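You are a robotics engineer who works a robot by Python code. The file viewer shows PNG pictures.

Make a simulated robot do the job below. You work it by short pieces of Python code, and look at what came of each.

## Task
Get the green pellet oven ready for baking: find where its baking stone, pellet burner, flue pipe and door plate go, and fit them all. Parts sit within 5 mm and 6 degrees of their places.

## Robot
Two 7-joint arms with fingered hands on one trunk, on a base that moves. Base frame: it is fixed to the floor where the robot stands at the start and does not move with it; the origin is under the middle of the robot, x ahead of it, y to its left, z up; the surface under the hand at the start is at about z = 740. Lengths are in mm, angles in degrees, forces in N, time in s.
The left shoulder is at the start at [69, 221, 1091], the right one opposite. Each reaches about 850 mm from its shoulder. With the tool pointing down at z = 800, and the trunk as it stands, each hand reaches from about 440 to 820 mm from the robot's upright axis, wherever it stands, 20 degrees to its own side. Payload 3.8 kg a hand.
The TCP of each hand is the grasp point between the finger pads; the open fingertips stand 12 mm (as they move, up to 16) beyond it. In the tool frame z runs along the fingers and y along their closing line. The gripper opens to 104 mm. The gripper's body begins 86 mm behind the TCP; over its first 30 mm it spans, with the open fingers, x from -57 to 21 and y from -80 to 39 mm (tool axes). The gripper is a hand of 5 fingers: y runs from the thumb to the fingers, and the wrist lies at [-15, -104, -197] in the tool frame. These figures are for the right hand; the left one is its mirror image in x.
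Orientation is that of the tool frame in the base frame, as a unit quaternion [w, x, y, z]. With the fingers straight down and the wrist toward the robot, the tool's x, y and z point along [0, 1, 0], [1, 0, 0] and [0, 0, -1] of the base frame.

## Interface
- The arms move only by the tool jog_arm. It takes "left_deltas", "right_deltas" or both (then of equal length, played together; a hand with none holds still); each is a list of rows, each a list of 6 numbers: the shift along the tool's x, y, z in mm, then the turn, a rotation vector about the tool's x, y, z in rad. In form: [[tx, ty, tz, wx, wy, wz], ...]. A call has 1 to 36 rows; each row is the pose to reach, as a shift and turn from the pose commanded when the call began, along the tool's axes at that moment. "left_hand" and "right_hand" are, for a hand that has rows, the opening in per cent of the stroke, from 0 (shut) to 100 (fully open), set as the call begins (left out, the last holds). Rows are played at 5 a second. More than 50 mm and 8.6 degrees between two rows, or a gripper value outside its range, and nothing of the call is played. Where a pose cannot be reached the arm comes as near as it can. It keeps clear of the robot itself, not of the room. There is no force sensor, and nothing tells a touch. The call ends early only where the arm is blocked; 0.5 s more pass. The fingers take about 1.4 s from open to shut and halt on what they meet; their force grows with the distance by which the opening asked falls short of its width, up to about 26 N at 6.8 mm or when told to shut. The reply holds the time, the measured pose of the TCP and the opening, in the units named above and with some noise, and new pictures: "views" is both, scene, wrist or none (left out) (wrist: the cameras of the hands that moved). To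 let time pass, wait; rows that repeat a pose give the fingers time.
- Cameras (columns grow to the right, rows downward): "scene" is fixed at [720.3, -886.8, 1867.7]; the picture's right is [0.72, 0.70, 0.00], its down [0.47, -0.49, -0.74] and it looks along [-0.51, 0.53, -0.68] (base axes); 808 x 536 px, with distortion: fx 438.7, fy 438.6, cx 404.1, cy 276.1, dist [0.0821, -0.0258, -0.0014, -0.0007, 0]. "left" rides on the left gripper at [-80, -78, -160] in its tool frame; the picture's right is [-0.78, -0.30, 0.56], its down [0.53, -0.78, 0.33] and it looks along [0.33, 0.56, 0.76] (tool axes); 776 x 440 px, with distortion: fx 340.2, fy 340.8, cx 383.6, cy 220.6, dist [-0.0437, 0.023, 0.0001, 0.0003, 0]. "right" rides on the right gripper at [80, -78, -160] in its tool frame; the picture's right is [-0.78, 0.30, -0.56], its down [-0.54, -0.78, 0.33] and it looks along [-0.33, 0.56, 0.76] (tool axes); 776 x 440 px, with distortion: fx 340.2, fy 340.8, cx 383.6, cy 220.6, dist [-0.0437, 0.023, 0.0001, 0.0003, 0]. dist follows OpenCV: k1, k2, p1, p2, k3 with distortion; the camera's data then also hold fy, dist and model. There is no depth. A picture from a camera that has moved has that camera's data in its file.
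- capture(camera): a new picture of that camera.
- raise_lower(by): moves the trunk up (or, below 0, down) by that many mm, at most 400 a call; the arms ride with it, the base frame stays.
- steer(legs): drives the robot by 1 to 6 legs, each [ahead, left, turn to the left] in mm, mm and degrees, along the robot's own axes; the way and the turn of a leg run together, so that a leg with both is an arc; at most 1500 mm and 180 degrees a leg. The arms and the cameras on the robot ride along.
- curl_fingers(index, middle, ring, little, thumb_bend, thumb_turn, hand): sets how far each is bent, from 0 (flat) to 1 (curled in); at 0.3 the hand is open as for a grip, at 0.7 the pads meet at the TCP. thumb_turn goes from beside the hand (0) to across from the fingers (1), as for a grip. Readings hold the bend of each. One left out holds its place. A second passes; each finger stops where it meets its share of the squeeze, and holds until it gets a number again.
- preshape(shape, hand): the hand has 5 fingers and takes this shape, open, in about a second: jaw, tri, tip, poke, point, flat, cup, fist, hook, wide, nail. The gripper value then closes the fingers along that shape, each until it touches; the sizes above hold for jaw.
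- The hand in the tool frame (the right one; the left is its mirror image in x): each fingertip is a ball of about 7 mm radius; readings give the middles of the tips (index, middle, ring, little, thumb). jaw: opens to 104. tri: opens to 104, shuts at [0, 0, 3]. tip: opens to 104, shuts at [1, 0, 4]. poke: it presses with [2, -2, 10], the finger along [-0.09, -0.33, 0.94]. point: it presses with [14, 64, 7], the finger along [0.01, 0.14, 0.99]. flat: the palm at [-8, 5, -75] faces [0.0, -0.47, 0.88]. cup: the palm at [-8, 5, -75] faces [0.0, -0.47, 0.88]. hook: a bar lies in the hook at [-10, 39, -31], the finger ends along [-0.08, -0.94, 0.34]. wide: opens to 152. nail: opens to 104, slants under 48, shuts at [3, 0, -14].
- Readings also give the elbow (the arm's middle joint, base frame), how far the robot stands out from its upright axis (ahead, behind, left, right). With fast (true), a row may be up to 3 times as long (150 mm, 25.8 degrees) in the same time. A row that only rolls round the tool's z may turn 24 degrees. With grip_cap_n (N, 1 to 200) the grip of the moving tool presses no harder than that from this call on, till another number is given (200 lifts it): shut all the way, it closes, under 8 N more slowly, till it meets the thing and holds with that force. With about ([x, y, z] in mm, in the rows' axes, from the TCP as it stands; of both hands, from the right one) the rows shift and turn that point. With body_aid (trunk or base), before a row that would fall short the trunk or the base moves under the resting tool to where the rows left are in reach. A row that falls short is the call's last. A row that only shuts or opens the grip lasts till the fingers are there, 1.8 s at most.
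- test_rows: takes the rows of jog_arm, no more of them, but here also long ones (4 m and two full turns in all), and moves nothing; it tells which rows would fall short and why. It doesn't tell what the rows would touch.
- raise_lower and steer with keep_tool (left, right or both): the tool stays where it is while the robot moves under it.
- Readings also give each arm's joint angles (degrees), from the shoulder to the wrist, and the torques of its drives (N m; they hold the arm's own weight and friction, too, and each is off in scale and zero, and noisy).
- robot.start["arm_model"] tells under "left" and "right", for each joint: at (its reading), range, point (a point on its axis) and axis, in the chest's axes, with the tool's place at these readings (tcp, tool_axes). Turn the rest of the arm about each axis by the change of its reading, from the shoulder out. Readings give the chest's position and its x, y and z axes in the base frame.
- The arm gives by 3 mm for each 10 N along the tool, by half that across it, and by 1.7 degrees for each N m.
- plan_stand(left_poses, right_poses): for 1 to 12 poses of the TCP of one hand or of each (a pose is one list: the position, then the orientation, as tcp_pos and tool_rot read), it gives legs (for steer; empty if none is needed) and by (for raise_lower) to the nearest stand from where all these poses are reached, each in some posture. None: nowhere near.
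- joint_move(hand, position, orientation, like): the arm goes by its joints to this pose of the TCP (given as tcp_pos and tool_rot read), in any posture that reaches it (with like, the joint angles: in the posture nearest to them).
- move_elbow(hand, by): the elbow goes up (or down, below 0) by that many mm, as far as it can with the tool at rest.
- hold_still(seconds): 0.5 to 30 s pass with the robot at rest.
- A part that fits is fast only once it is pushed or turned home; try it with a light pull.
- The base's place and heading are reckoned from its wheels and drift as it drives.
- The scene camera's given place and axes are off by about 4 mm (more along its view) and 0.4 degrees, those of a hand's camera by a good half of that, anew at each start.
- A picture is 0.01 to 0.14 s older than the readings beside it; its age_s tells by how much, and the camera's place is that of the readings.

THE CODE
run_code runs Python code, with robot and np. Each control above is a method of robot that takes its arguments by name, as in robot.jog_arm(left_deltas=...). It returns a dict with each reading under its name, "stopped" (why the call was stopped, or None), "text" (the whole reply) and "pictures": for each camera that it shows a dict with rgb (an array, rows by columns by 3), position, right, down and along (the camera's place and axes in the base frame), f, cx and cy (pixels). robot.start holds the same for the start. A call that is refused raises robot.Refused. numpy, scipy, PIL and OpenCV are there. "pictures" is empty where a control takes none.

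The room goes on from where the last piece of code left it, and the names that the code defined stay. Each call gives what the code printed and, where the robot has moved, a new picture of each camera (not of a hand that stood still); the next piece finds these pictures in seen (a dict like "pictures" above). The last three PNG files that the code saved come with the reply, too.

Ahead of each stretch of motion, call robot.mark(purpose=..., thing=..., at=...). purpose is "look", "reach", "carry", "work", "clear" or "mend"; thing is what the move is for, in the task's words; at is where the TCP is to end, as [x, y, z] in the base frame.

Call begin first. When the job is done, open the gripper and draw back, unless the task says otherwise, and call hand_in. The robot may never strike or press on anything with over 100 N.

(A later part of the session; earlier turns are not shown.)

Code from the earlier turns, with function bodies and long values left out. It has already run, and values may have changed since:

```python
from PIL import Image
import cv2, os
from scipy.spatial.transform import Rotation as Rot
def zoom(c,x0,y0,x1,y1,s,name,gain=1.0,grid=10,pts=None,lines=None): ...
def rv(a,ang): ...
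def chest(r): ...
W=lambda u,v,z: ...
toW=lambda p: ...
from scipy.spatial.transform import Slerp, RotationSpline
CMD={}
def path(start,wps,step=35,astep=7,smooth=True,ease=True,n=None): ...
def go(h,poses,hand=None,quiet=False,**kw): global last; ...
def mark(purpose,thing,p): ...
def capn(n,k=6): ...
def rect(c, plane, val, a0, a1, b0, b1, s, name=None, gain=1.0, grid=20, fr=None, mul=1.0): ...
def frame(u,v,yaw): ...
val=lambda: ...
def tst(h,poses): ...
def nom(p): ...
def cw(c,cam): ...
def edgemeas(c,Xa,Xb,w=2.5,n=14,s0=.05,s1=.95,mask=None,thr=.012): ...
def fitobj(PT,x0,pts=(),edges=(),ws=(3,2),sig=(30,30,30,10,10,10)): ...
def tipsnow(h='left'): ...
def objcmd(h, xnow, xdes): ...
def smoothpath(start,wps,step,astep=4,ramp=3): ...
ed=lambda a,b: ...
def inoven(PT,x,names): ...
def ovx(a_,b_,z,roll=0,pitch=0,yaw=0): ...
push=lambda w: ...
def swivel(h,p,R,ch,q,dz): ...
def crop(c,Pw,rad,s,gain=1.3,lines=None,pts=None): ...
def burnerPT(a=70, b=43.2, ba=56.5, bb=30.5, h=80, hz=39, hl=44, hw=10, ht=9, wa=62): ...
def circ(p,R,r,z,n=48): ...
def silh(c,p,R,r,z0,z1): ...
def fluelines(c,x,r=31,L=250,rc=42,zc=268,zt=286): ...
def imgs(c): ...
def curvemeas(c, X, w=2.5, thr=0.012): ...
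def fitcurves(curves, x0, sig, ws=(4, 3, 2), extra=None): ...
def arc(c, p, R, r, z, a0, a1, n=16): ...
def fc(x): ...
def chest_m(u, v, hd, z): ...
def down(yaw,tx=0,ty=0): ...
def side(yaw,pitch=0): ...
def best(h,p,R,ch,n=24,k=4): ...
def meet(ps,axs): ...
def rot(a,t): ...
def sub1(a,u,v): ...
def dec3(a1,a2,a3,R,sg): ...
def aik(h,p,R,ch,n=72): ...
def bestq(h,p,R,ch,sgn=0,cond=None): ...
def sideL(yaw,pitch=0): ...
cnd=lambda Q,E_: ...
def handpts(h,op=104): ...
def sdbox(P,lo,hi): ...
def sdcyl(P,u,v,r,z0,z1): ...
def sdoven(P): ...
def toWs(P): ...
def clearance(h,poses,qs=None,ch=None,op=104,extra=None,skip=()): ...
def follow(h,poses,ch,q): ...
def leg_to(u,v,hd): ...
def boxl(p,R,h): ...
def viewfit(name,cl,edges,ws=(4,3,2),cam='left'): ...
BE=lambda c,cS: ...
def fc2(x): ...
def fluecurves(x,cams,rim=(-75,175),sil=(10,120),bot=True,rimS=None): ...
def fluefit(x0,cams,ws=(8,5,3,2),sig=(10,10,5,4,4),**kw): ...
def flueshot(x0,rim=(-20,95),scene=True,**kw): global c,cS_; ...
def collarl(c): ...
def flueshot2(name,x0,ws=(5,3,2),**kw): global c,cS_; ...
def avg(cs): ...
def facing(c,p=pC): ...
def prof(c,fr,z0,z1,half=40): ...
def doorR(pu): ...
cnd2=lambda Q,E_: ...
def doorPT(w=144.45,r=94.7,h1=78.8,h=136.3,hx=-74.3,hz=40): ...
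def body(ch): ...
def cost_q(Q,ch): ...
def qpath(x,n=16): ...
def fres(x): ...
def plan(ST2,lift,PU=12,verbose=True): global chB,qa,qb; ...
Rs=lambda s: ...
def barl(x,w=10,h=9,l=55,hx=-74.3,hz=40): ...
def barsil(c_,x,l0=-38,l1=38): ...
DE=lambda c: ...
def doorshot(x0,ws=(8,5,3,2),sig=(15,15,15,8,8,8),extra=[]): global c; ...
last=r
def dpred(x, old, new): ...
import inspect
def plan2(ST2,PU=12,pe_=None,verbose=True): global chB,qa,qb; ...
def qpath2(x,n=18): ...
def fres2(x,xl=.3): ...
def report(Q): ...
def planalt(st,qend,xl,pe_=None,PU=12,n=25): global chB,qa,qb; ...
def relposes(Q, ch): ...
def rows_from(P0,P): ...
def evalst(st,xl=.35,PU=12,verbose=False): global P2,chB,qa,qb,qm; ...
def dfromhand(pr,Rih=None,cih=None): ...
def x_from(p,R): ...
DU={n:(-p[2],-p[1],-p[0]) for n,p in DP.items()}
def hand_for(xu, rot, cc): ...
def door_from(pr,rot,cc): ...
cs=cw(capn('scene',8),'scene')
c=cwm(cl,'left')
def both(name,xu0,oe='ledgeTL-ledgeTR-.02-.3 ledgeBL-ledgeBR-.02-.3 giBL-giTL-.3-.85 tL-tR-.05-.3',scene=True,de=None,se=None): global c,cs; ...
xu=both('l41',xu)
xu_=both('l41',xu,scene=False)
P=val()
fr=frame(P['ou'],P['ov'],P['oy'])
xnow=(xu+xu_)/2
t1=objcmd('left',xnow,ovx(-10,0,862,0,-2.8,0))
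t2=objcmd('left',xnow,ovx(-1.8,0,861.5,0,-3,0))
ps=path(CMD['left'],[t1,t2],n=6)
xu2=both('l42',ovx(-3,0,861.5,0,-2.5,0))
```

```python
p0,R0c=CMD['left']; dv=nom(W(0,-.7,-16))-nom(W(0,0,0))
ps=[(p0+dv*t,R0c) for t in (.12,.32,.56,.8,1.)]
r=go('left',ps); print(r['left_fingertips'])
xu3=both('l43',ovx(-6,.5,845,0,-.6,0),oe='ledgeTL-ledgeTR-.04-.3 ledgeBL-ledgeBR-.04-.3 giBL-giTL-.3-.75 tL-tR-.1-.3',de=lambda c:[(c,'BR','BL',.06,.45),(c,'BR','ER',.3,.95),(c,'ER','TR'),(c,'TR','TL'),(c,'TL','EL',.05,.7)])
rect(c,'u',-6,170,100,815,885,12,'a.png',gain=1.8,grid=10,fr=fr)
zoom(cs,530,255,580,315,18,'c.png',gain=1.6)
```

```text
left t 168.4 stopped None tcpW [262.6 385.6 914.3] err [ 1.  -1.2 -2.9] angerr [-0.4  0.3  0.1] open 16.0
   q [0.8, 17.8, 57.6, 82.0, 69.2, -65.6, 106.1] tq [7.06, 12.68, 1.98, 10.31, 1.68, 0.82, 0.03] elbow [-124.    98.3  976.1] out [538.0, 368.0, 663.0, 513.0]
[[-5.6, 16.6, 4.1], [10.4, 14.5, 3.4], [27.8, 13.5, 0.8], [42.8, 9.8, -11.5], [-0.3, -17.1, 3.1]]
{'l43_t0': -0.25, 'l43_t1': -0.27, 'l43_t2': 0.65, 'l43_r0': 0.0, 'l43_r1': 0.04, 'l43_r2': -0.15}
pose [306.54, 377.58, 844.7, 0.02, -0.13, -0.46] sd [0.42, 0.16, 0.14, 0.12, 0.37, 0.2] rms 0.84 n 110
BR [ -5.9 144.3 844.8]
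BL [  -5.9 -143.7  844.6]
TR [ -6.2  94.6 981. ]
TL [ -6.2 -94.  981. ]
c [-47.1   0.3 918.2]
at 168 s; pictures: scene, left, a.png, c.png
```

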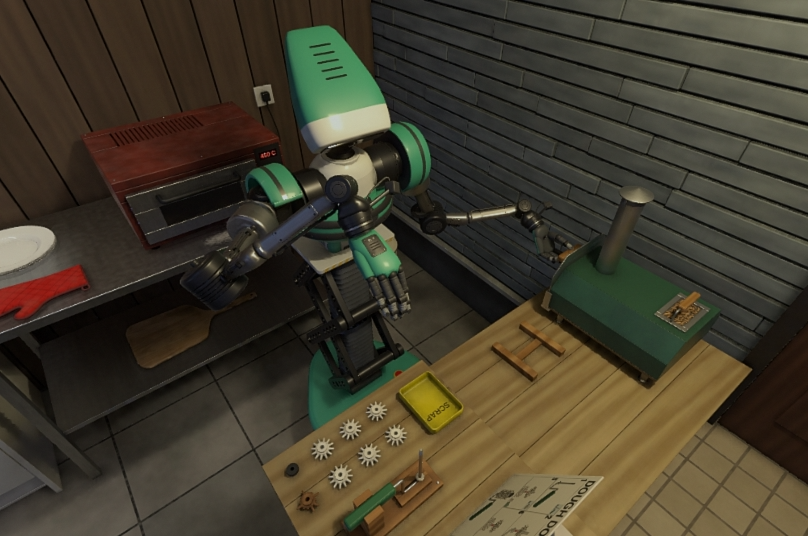

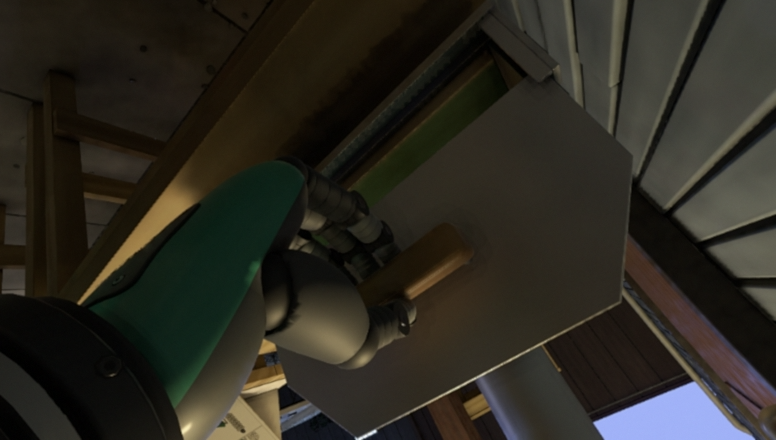

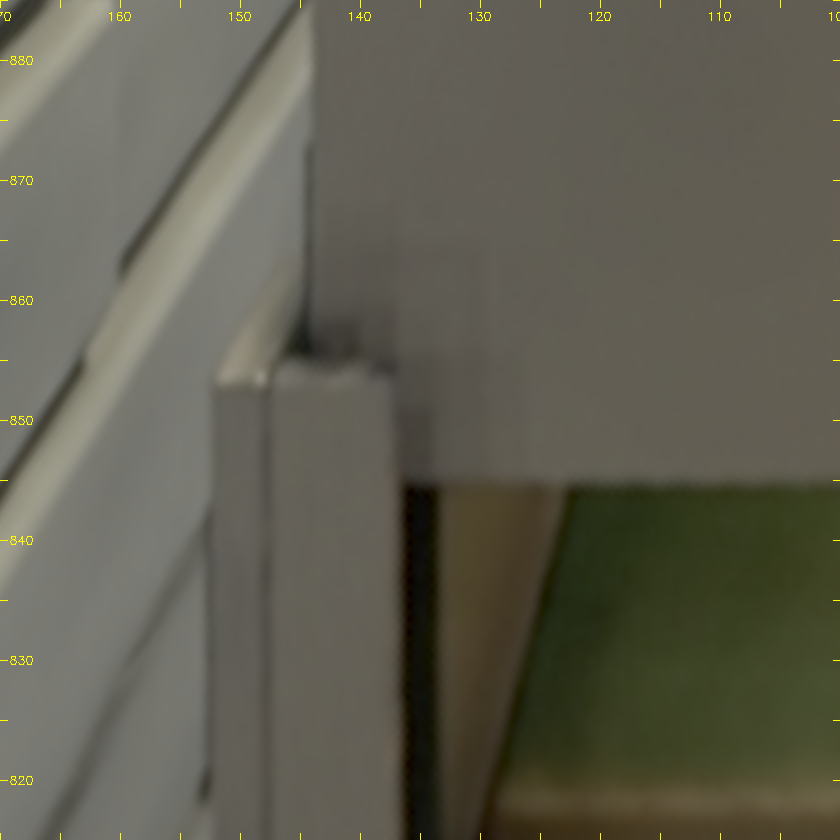

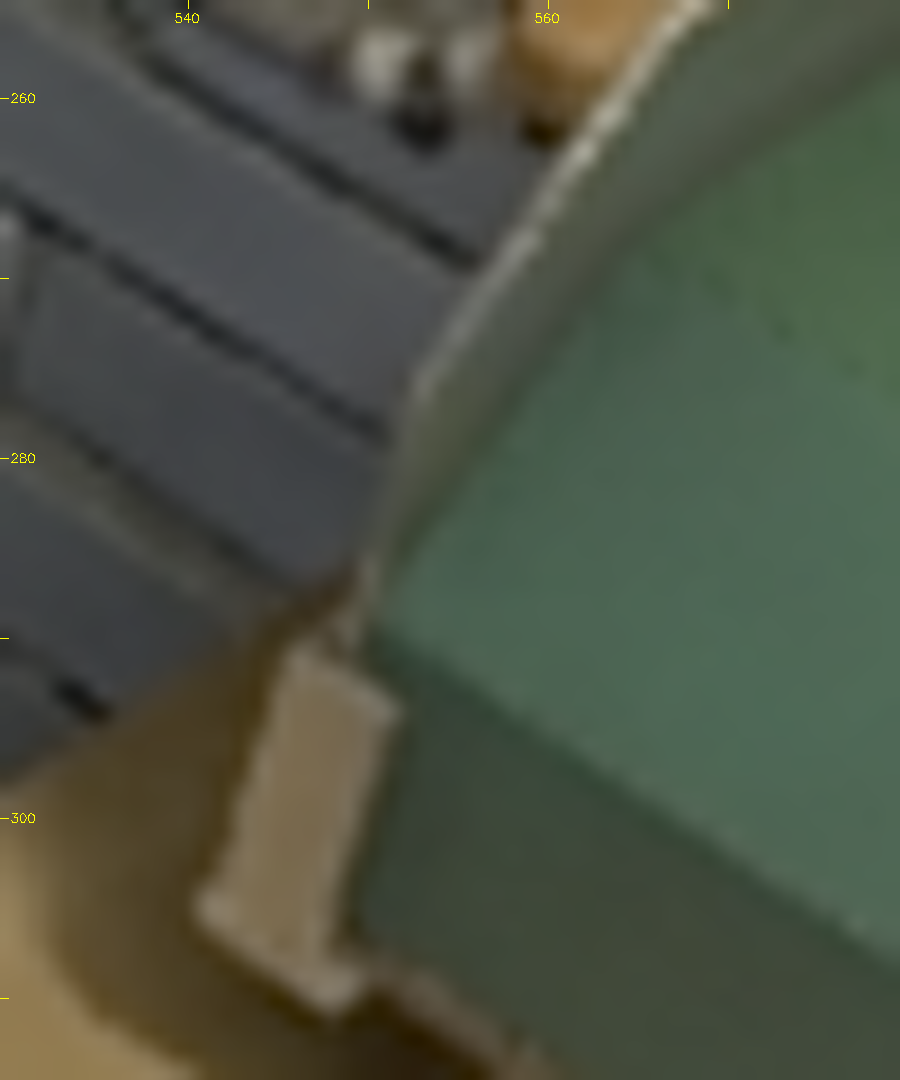

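```python
p0,R0c=CMD['left']; dv=nom(W(-.8,0,-57))-nom(W(0,0,0)); R1=rv(nom(W(0,1,0))-nom(W(0,0,0)),1.8)@R0c
sl=Slerp([0,1],Rot.from_matrix([R0c,R1]))
ps=[(p0+dv*t,sl(min(1,t*1.8)).as_matrix()) for t in (.06,.18,.34,.51,.67,.8,.9,.96,1.)]
print(toW(ps[-1][1][:,2]*100),toW(R0c[:,2]*100))
mark('work','door plate',ps[-1][0])
r=go('left',ps); print(r['left_fingertips'])
DE2=lambda c:[(c,'BR','BL',.08,.45),(c,'BR','ER',.86,.98),(c,'ER','TR'),(c,'TR','TL'),(c,'TL','EL',.05,.7)]
SE2=lambda cs:[(cs,'TL','TR',.05,.95),(cs,'EL','TL',.1,.9)]
xu4=both('l44',ovx(-6,.3,790.6,0,0,0),oe='ledgeBL-ledgeBR-.04-.3 giBL-giTL-.2-.75 tL-tR-.1-.3',de=DE2,se=SE2)
rect(c,'u',-6,180,40,765,945,6,'a.png',gain=1.8,grid=10,fr=fr)
zoom(cs,520,220,640,330,9,'c.png',gain=1.6)
```

```text
[98.4 -7.5 16.3] [97.8 -7.5 19.3]
left t 170.6 stopped None tcpW [260.9 385.3 860.6] err [-0.  -1.6  0.4] angerr [-0.5 -0.1  0.1] open 15.2
   q [2.5, 17.7, 57.0, 72.5, 70.4, -62.8, 98.0] tq [4.31, 9.67, 0.89, 6.81, 0.41, 0.38, -0.01] elbow [-114.1   98.6  976.2] out [537.0, 368.0, 659.0, 515.0]
[[-6.7, 14.9, 3.8], [10.9, 14.6, 3.3], [27.8, 13.5, 0.8], [42.8, 9.8, -11.5], [-0.3, -17.1, 3.1]]
{'l44_t0': 0.18, 'l44_t1': 0.25, 'l44_t2': 0.67, 'l44_r0': -0.07, 'l44_r1': 0.04, 'l44_r2': -0.05}
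pose [297.33, 375.99, 792.8, -0.18, 4.11, -0.49] sd [0.59, 0.19, 0.17, 0.12, 0.43, 0.22] rms 0.51 n 88
BR [-15.1 142.6 792.3]
BL [ -15.1 -145.4  793.3]
TR [ -5.3  93.4 928.4]
TL [ -5.3 -95.2 929. ]
c [-50.7  -1.1 869.1]
at 171 s; pictures: scene, left, a.png, c.png
```

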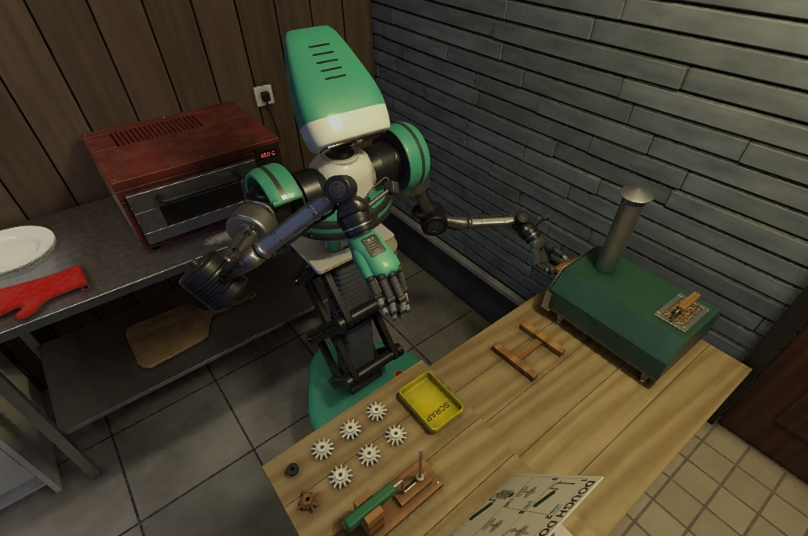

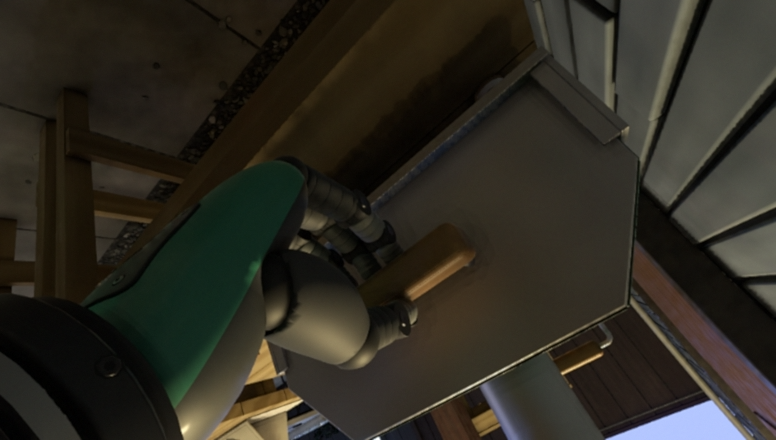

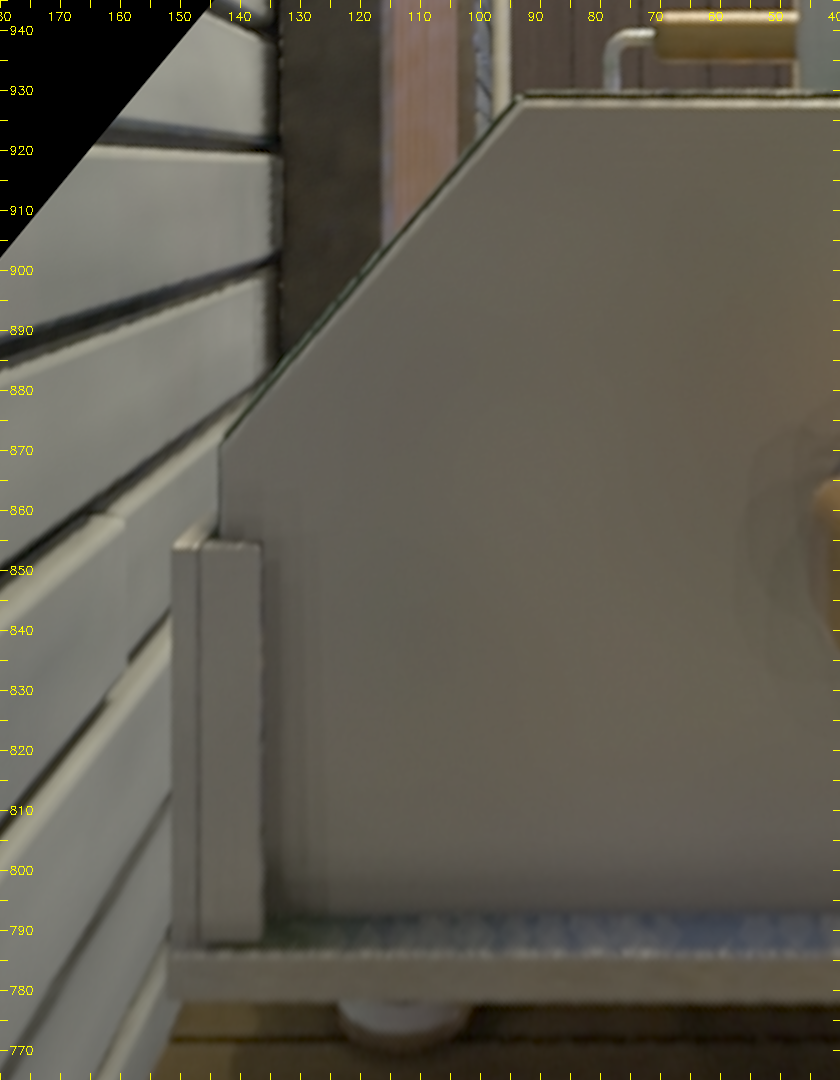

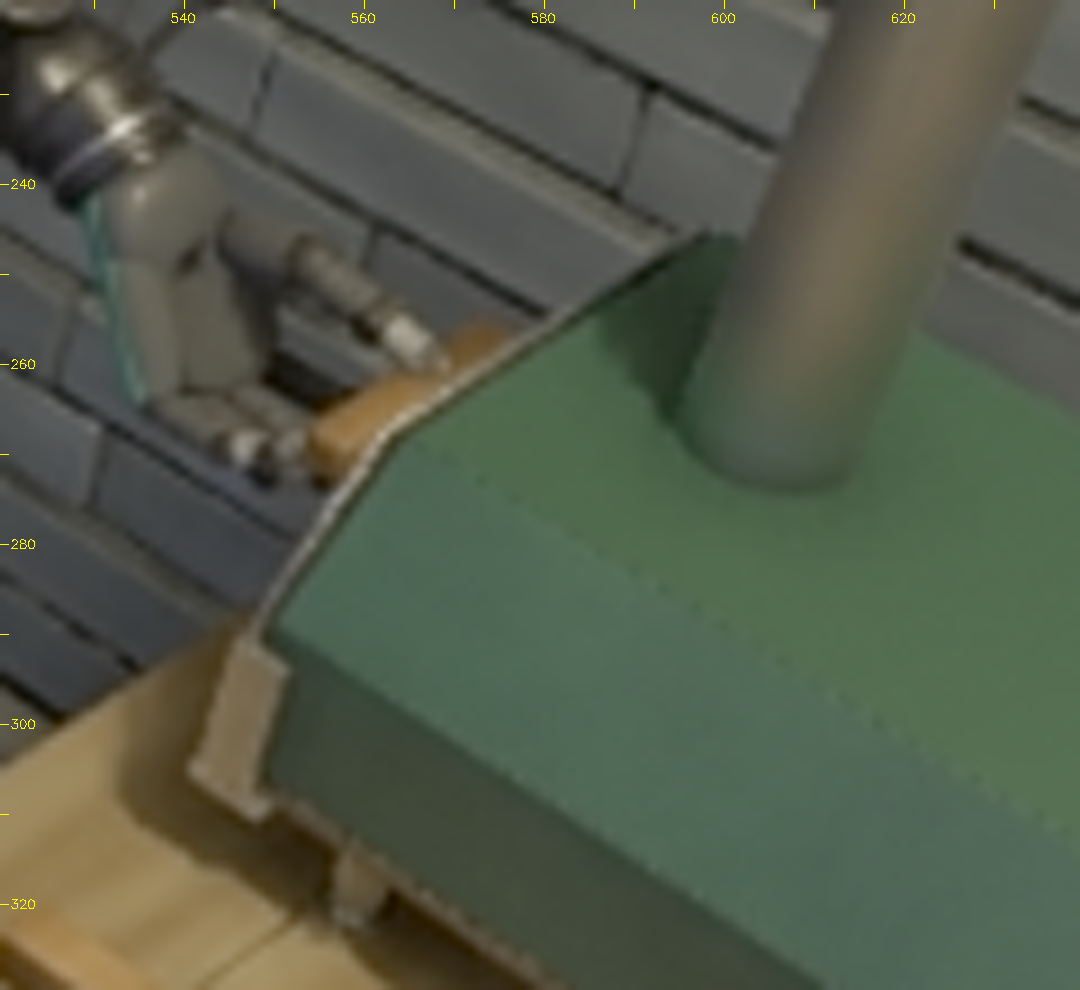

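```python
p0,R0c=CMD['left']; dU=nom(W(1,0,0))-nom(W(0,0,0)); up=np.array([0,0,1.])
ps=[(p0+up*.5,R0c),(p0+up*1.5,R0c),(p0+up*2-dU*1,R0c)]
ps+=smoothpath(ps[-1],[(p0-dU*45+up*4,R0c),(p0-dU*115+up*35,R0c)],28,ramp=2)
qs,es=follow('left',ps,chest(last),np.array(last['left_joint angles'])); print(len(ps),qs[-1].round(),es.max(),clearance('left',ps[4:],qs[4:],chest(last),op=104,skip=('door','burner')))
t=tst('left',ps); print(t)
if t.startswith('every'):
    mark('clear','door plate',ps[-1][0]); r=go('left',ps,hand=100)
```

```text
10 [-11.  13.  68.  87.  78. -73.  99.] 0.025203401697833045 {'table': (44, 0, 'hand7'), 'wall': (107, 0, 'hand18'), 'oven': (43, 0, 'hand1')}
every row is in reach
left t 177.9 stopped None tcpW [146.4 384.2 894.1] err [ 0.5 -2.6 -1.1] angerr [-0.4 -0.1  0.2] open 98.1
   q [-11.5, 12.2, 68.4, 87.7, 77.7, -72.7, 99.5] tq [0.66, 9.47, 2.29, 7.96, 0.96, 0.21, 0.07] elbow [-185.9   75.   971.1] out [537.0, 368.0, 661.0, 514.0]
at 178 s; pictures: scene, left
```

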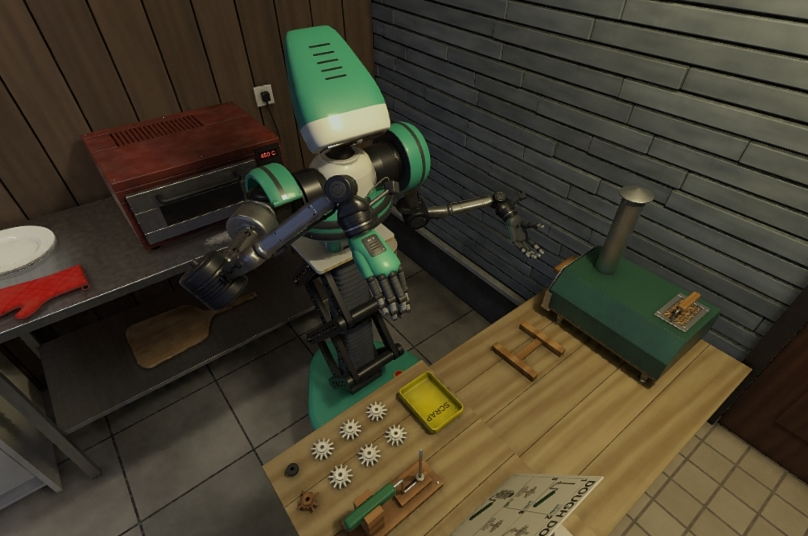

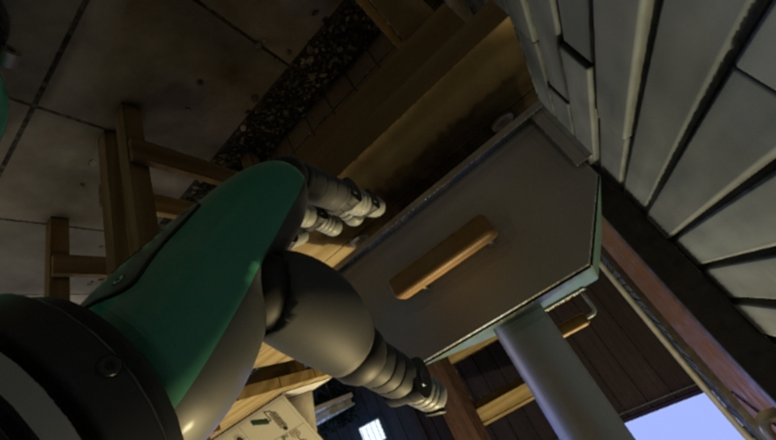

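```python
cl=capn('left',8); cs=cw(capn('scene',8),'scene')
c=viewfit('l45',cl,'ledgeBL-ledgeBR-.04-.5 giBL-giTL-.2-.8 tL-tR-.1-.3',ws=(3,2))
xf=ovx(-5,0,791,0,0,0)
rect(c,'u',-5,190,-150,760,1020,4,'a.png',gain=1.8,grid=20,fr=fr)
xfit=fitobj(DU,xf,edges=[(c,'ER','TR'),(c,'TR','TL',.05,.7),(cs,'TL','TR',.05,.95),(cs,'EL','TL',.1,.9)],ws=(2,1.5),sig=(3,5,5,3,1,3)); inoven(DU,xfit,['BR','BL','TR','TL','c'])
zoom(cs,480,170,760,400,5,'b.png',gain=1.5,grid=0)
s0=robot.start['pictures']['scene']['rgb']
Image.fromarray(np.vstack([cv2.resize(s0[200:536,200:808],None,fx=2,fy=2,interpolation=cv2.INTER_CUBIC),cv2.resize(np.asarray(cs['rgb']).clip(0,255).astype(np.uint8)[200:536,200:808],None,fx=2,fy=2,interpolation=cv2.INTER_CUBIC)])).save('c.png')
```

```text
{'l45_t0': -0.1, 'l45_t1': 0.75, 'l45_t2': 0.44, 'l45_r0': -0.19, 'l45_r1': -0.05, 'l45_r2': 0.02}
pose [306.48, 376.63, 791.95, -0.06, 0.53, -0.55] sd [1.84, 0.3, 0.21, 0.23, 0.77, 0.48] rms 0.45 n 59
BR [ -5.7 143.4 791.8]
BL [  -6.1 -144.6  792.1]
TR [ -4.5  93.8 928.1]
TL [ -4.8 -94.8 928.3]
c [-46.2  -0.5 865.9]
at 178 s; pictures: a.png, b.png, c.png
```

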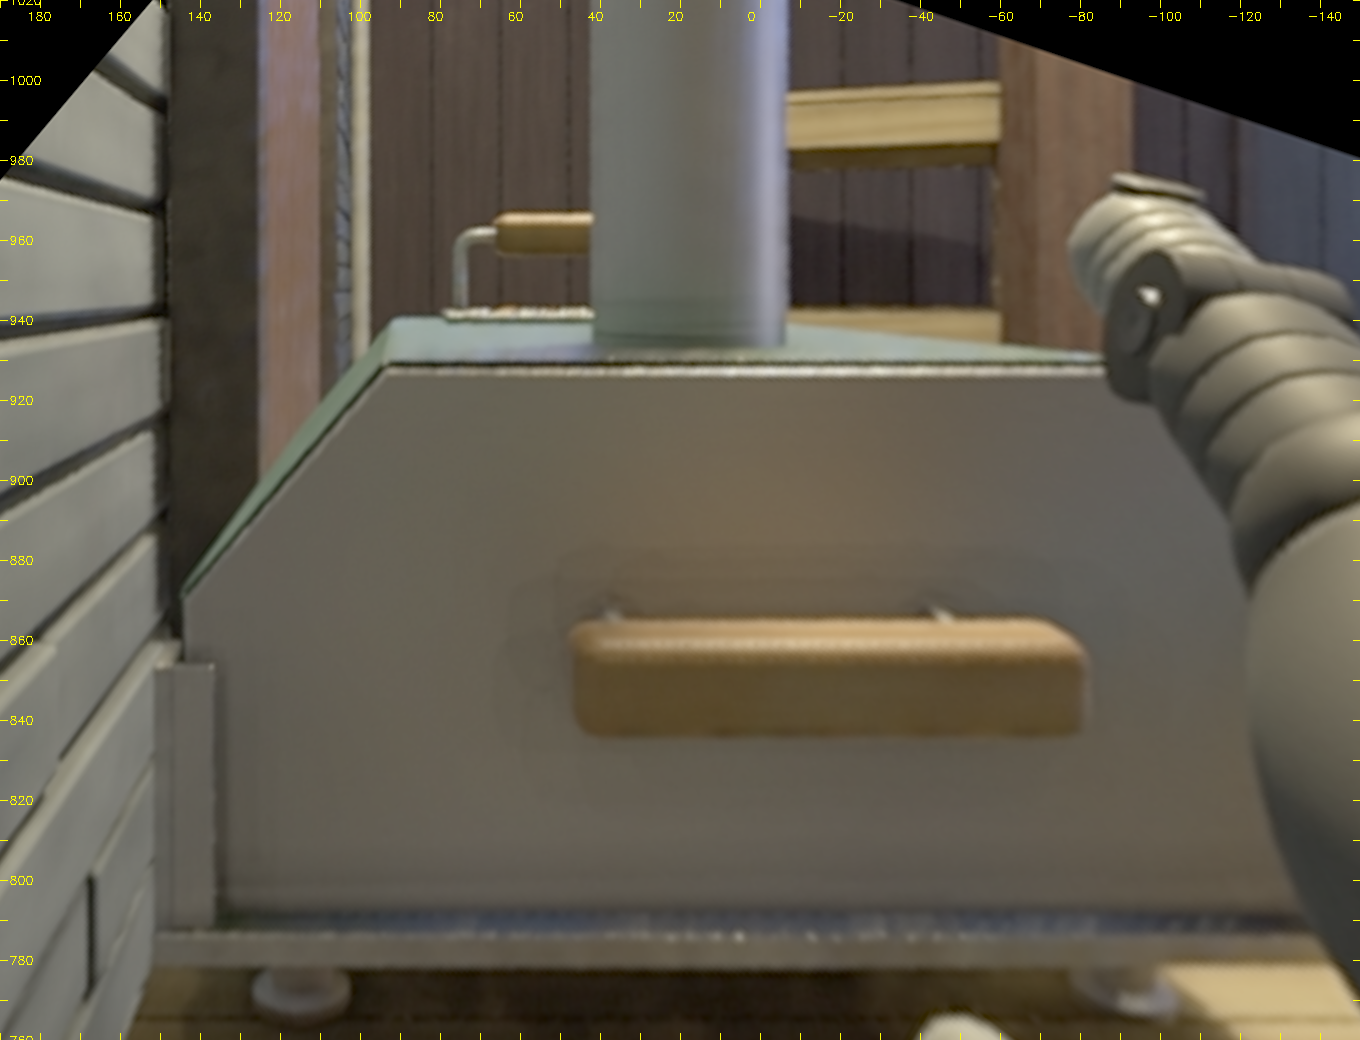

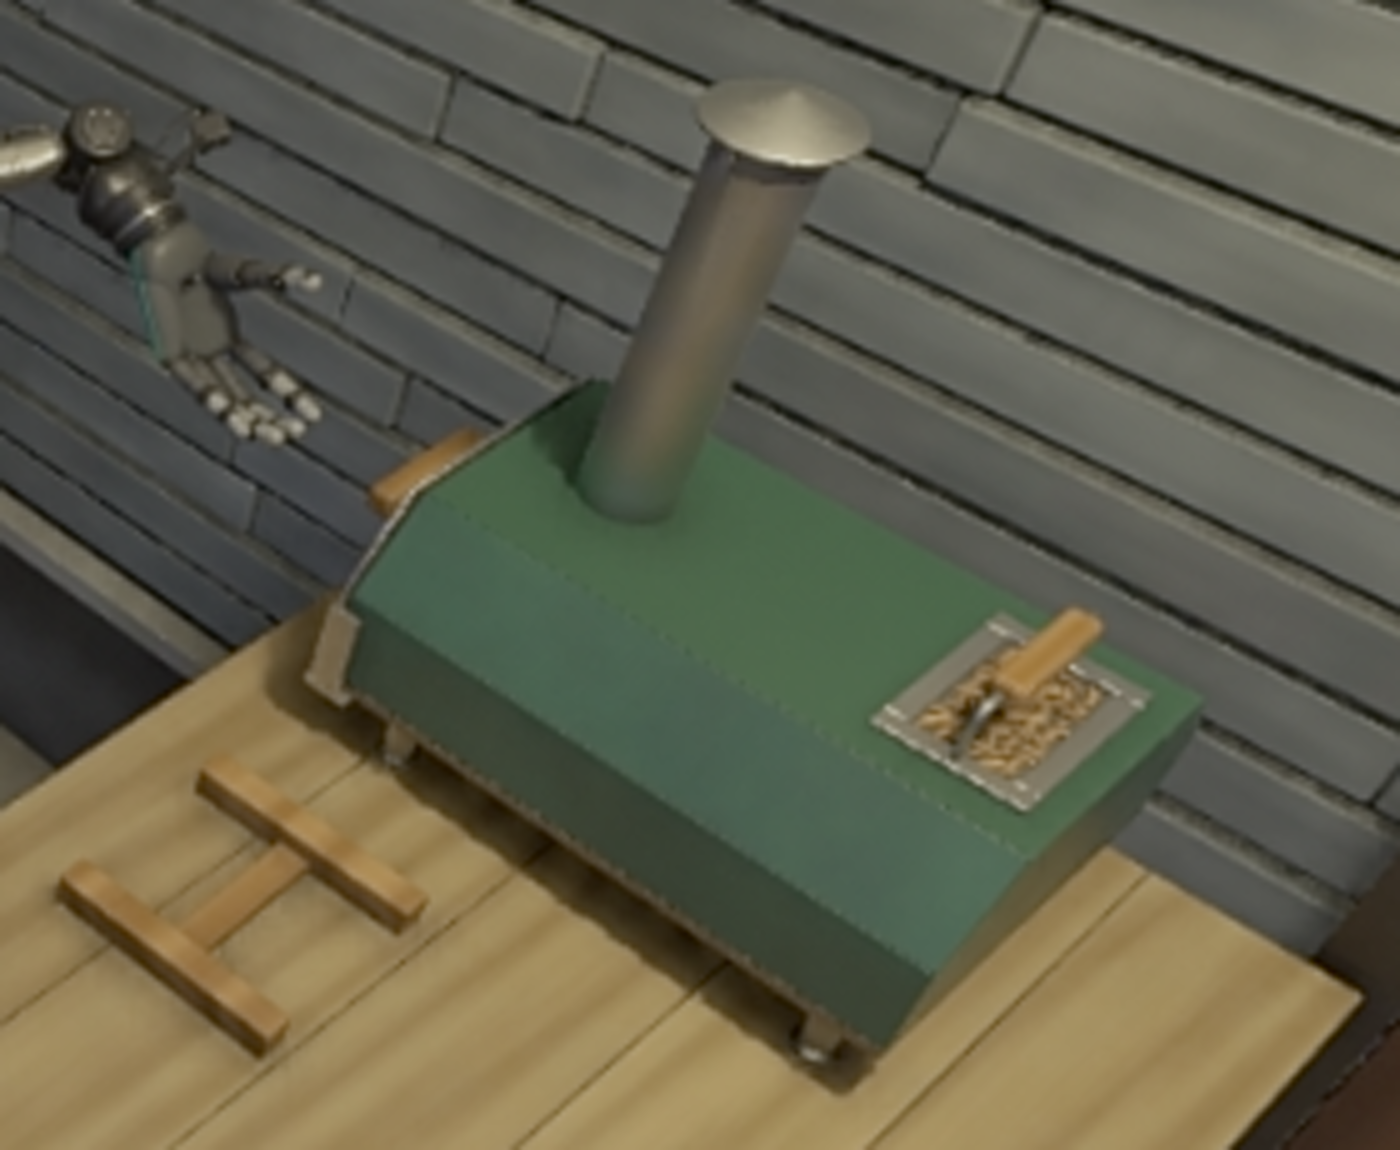

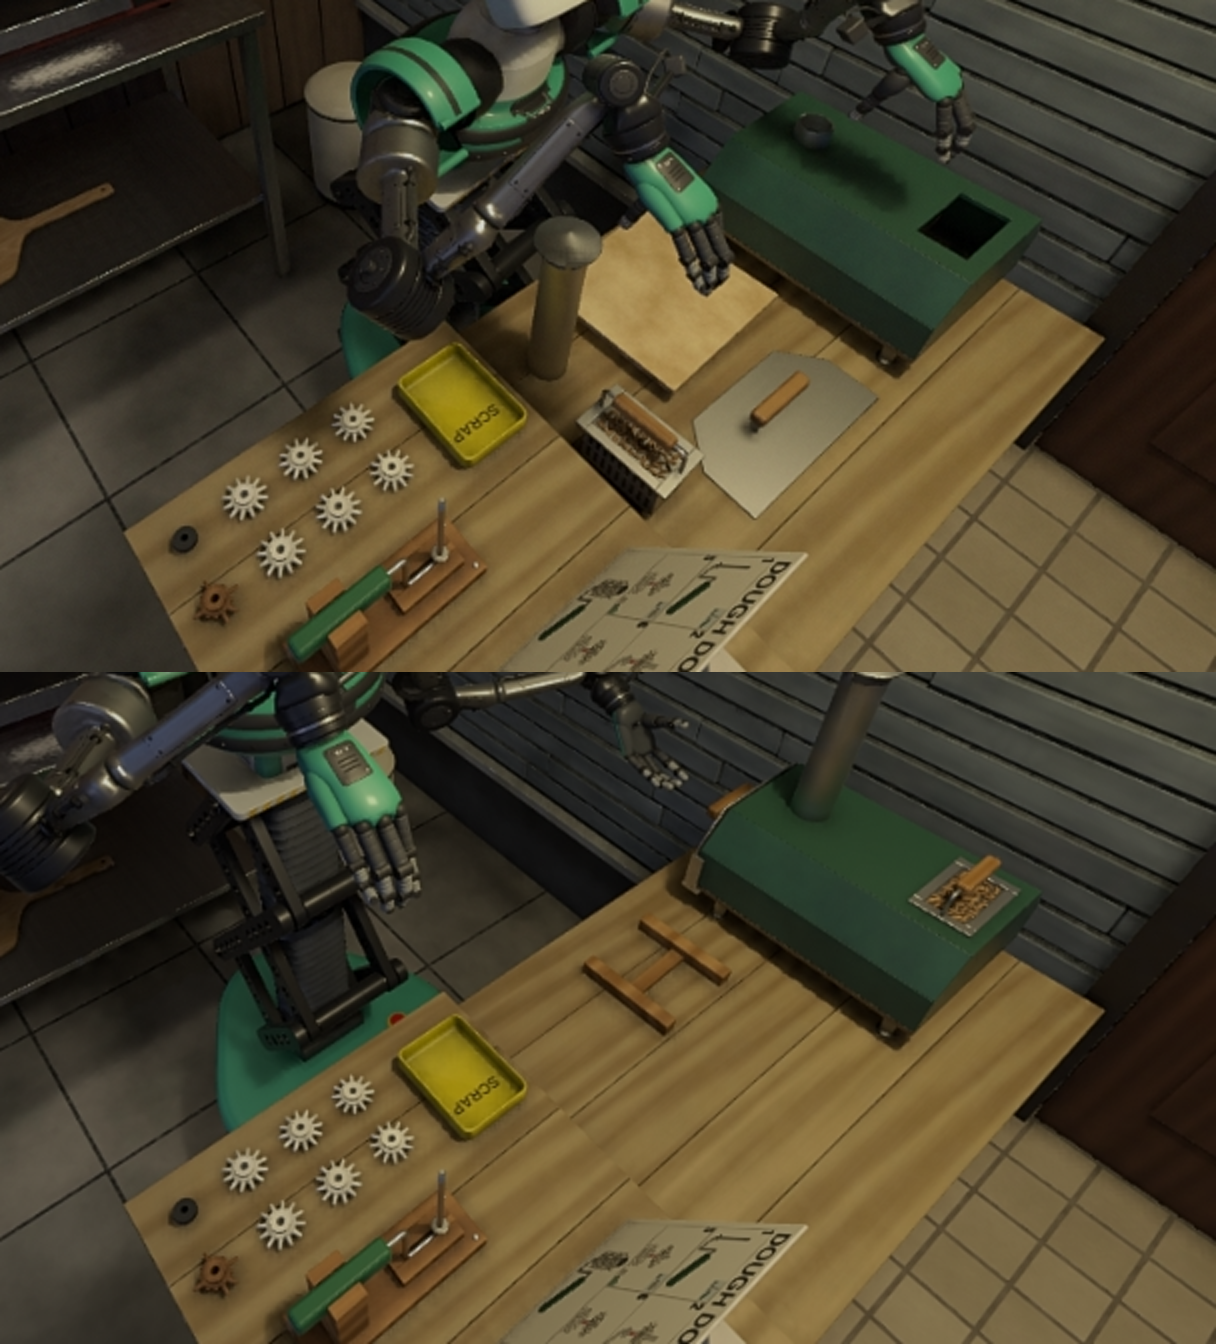

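Request:
hand_in()

```text
Handed in.
```

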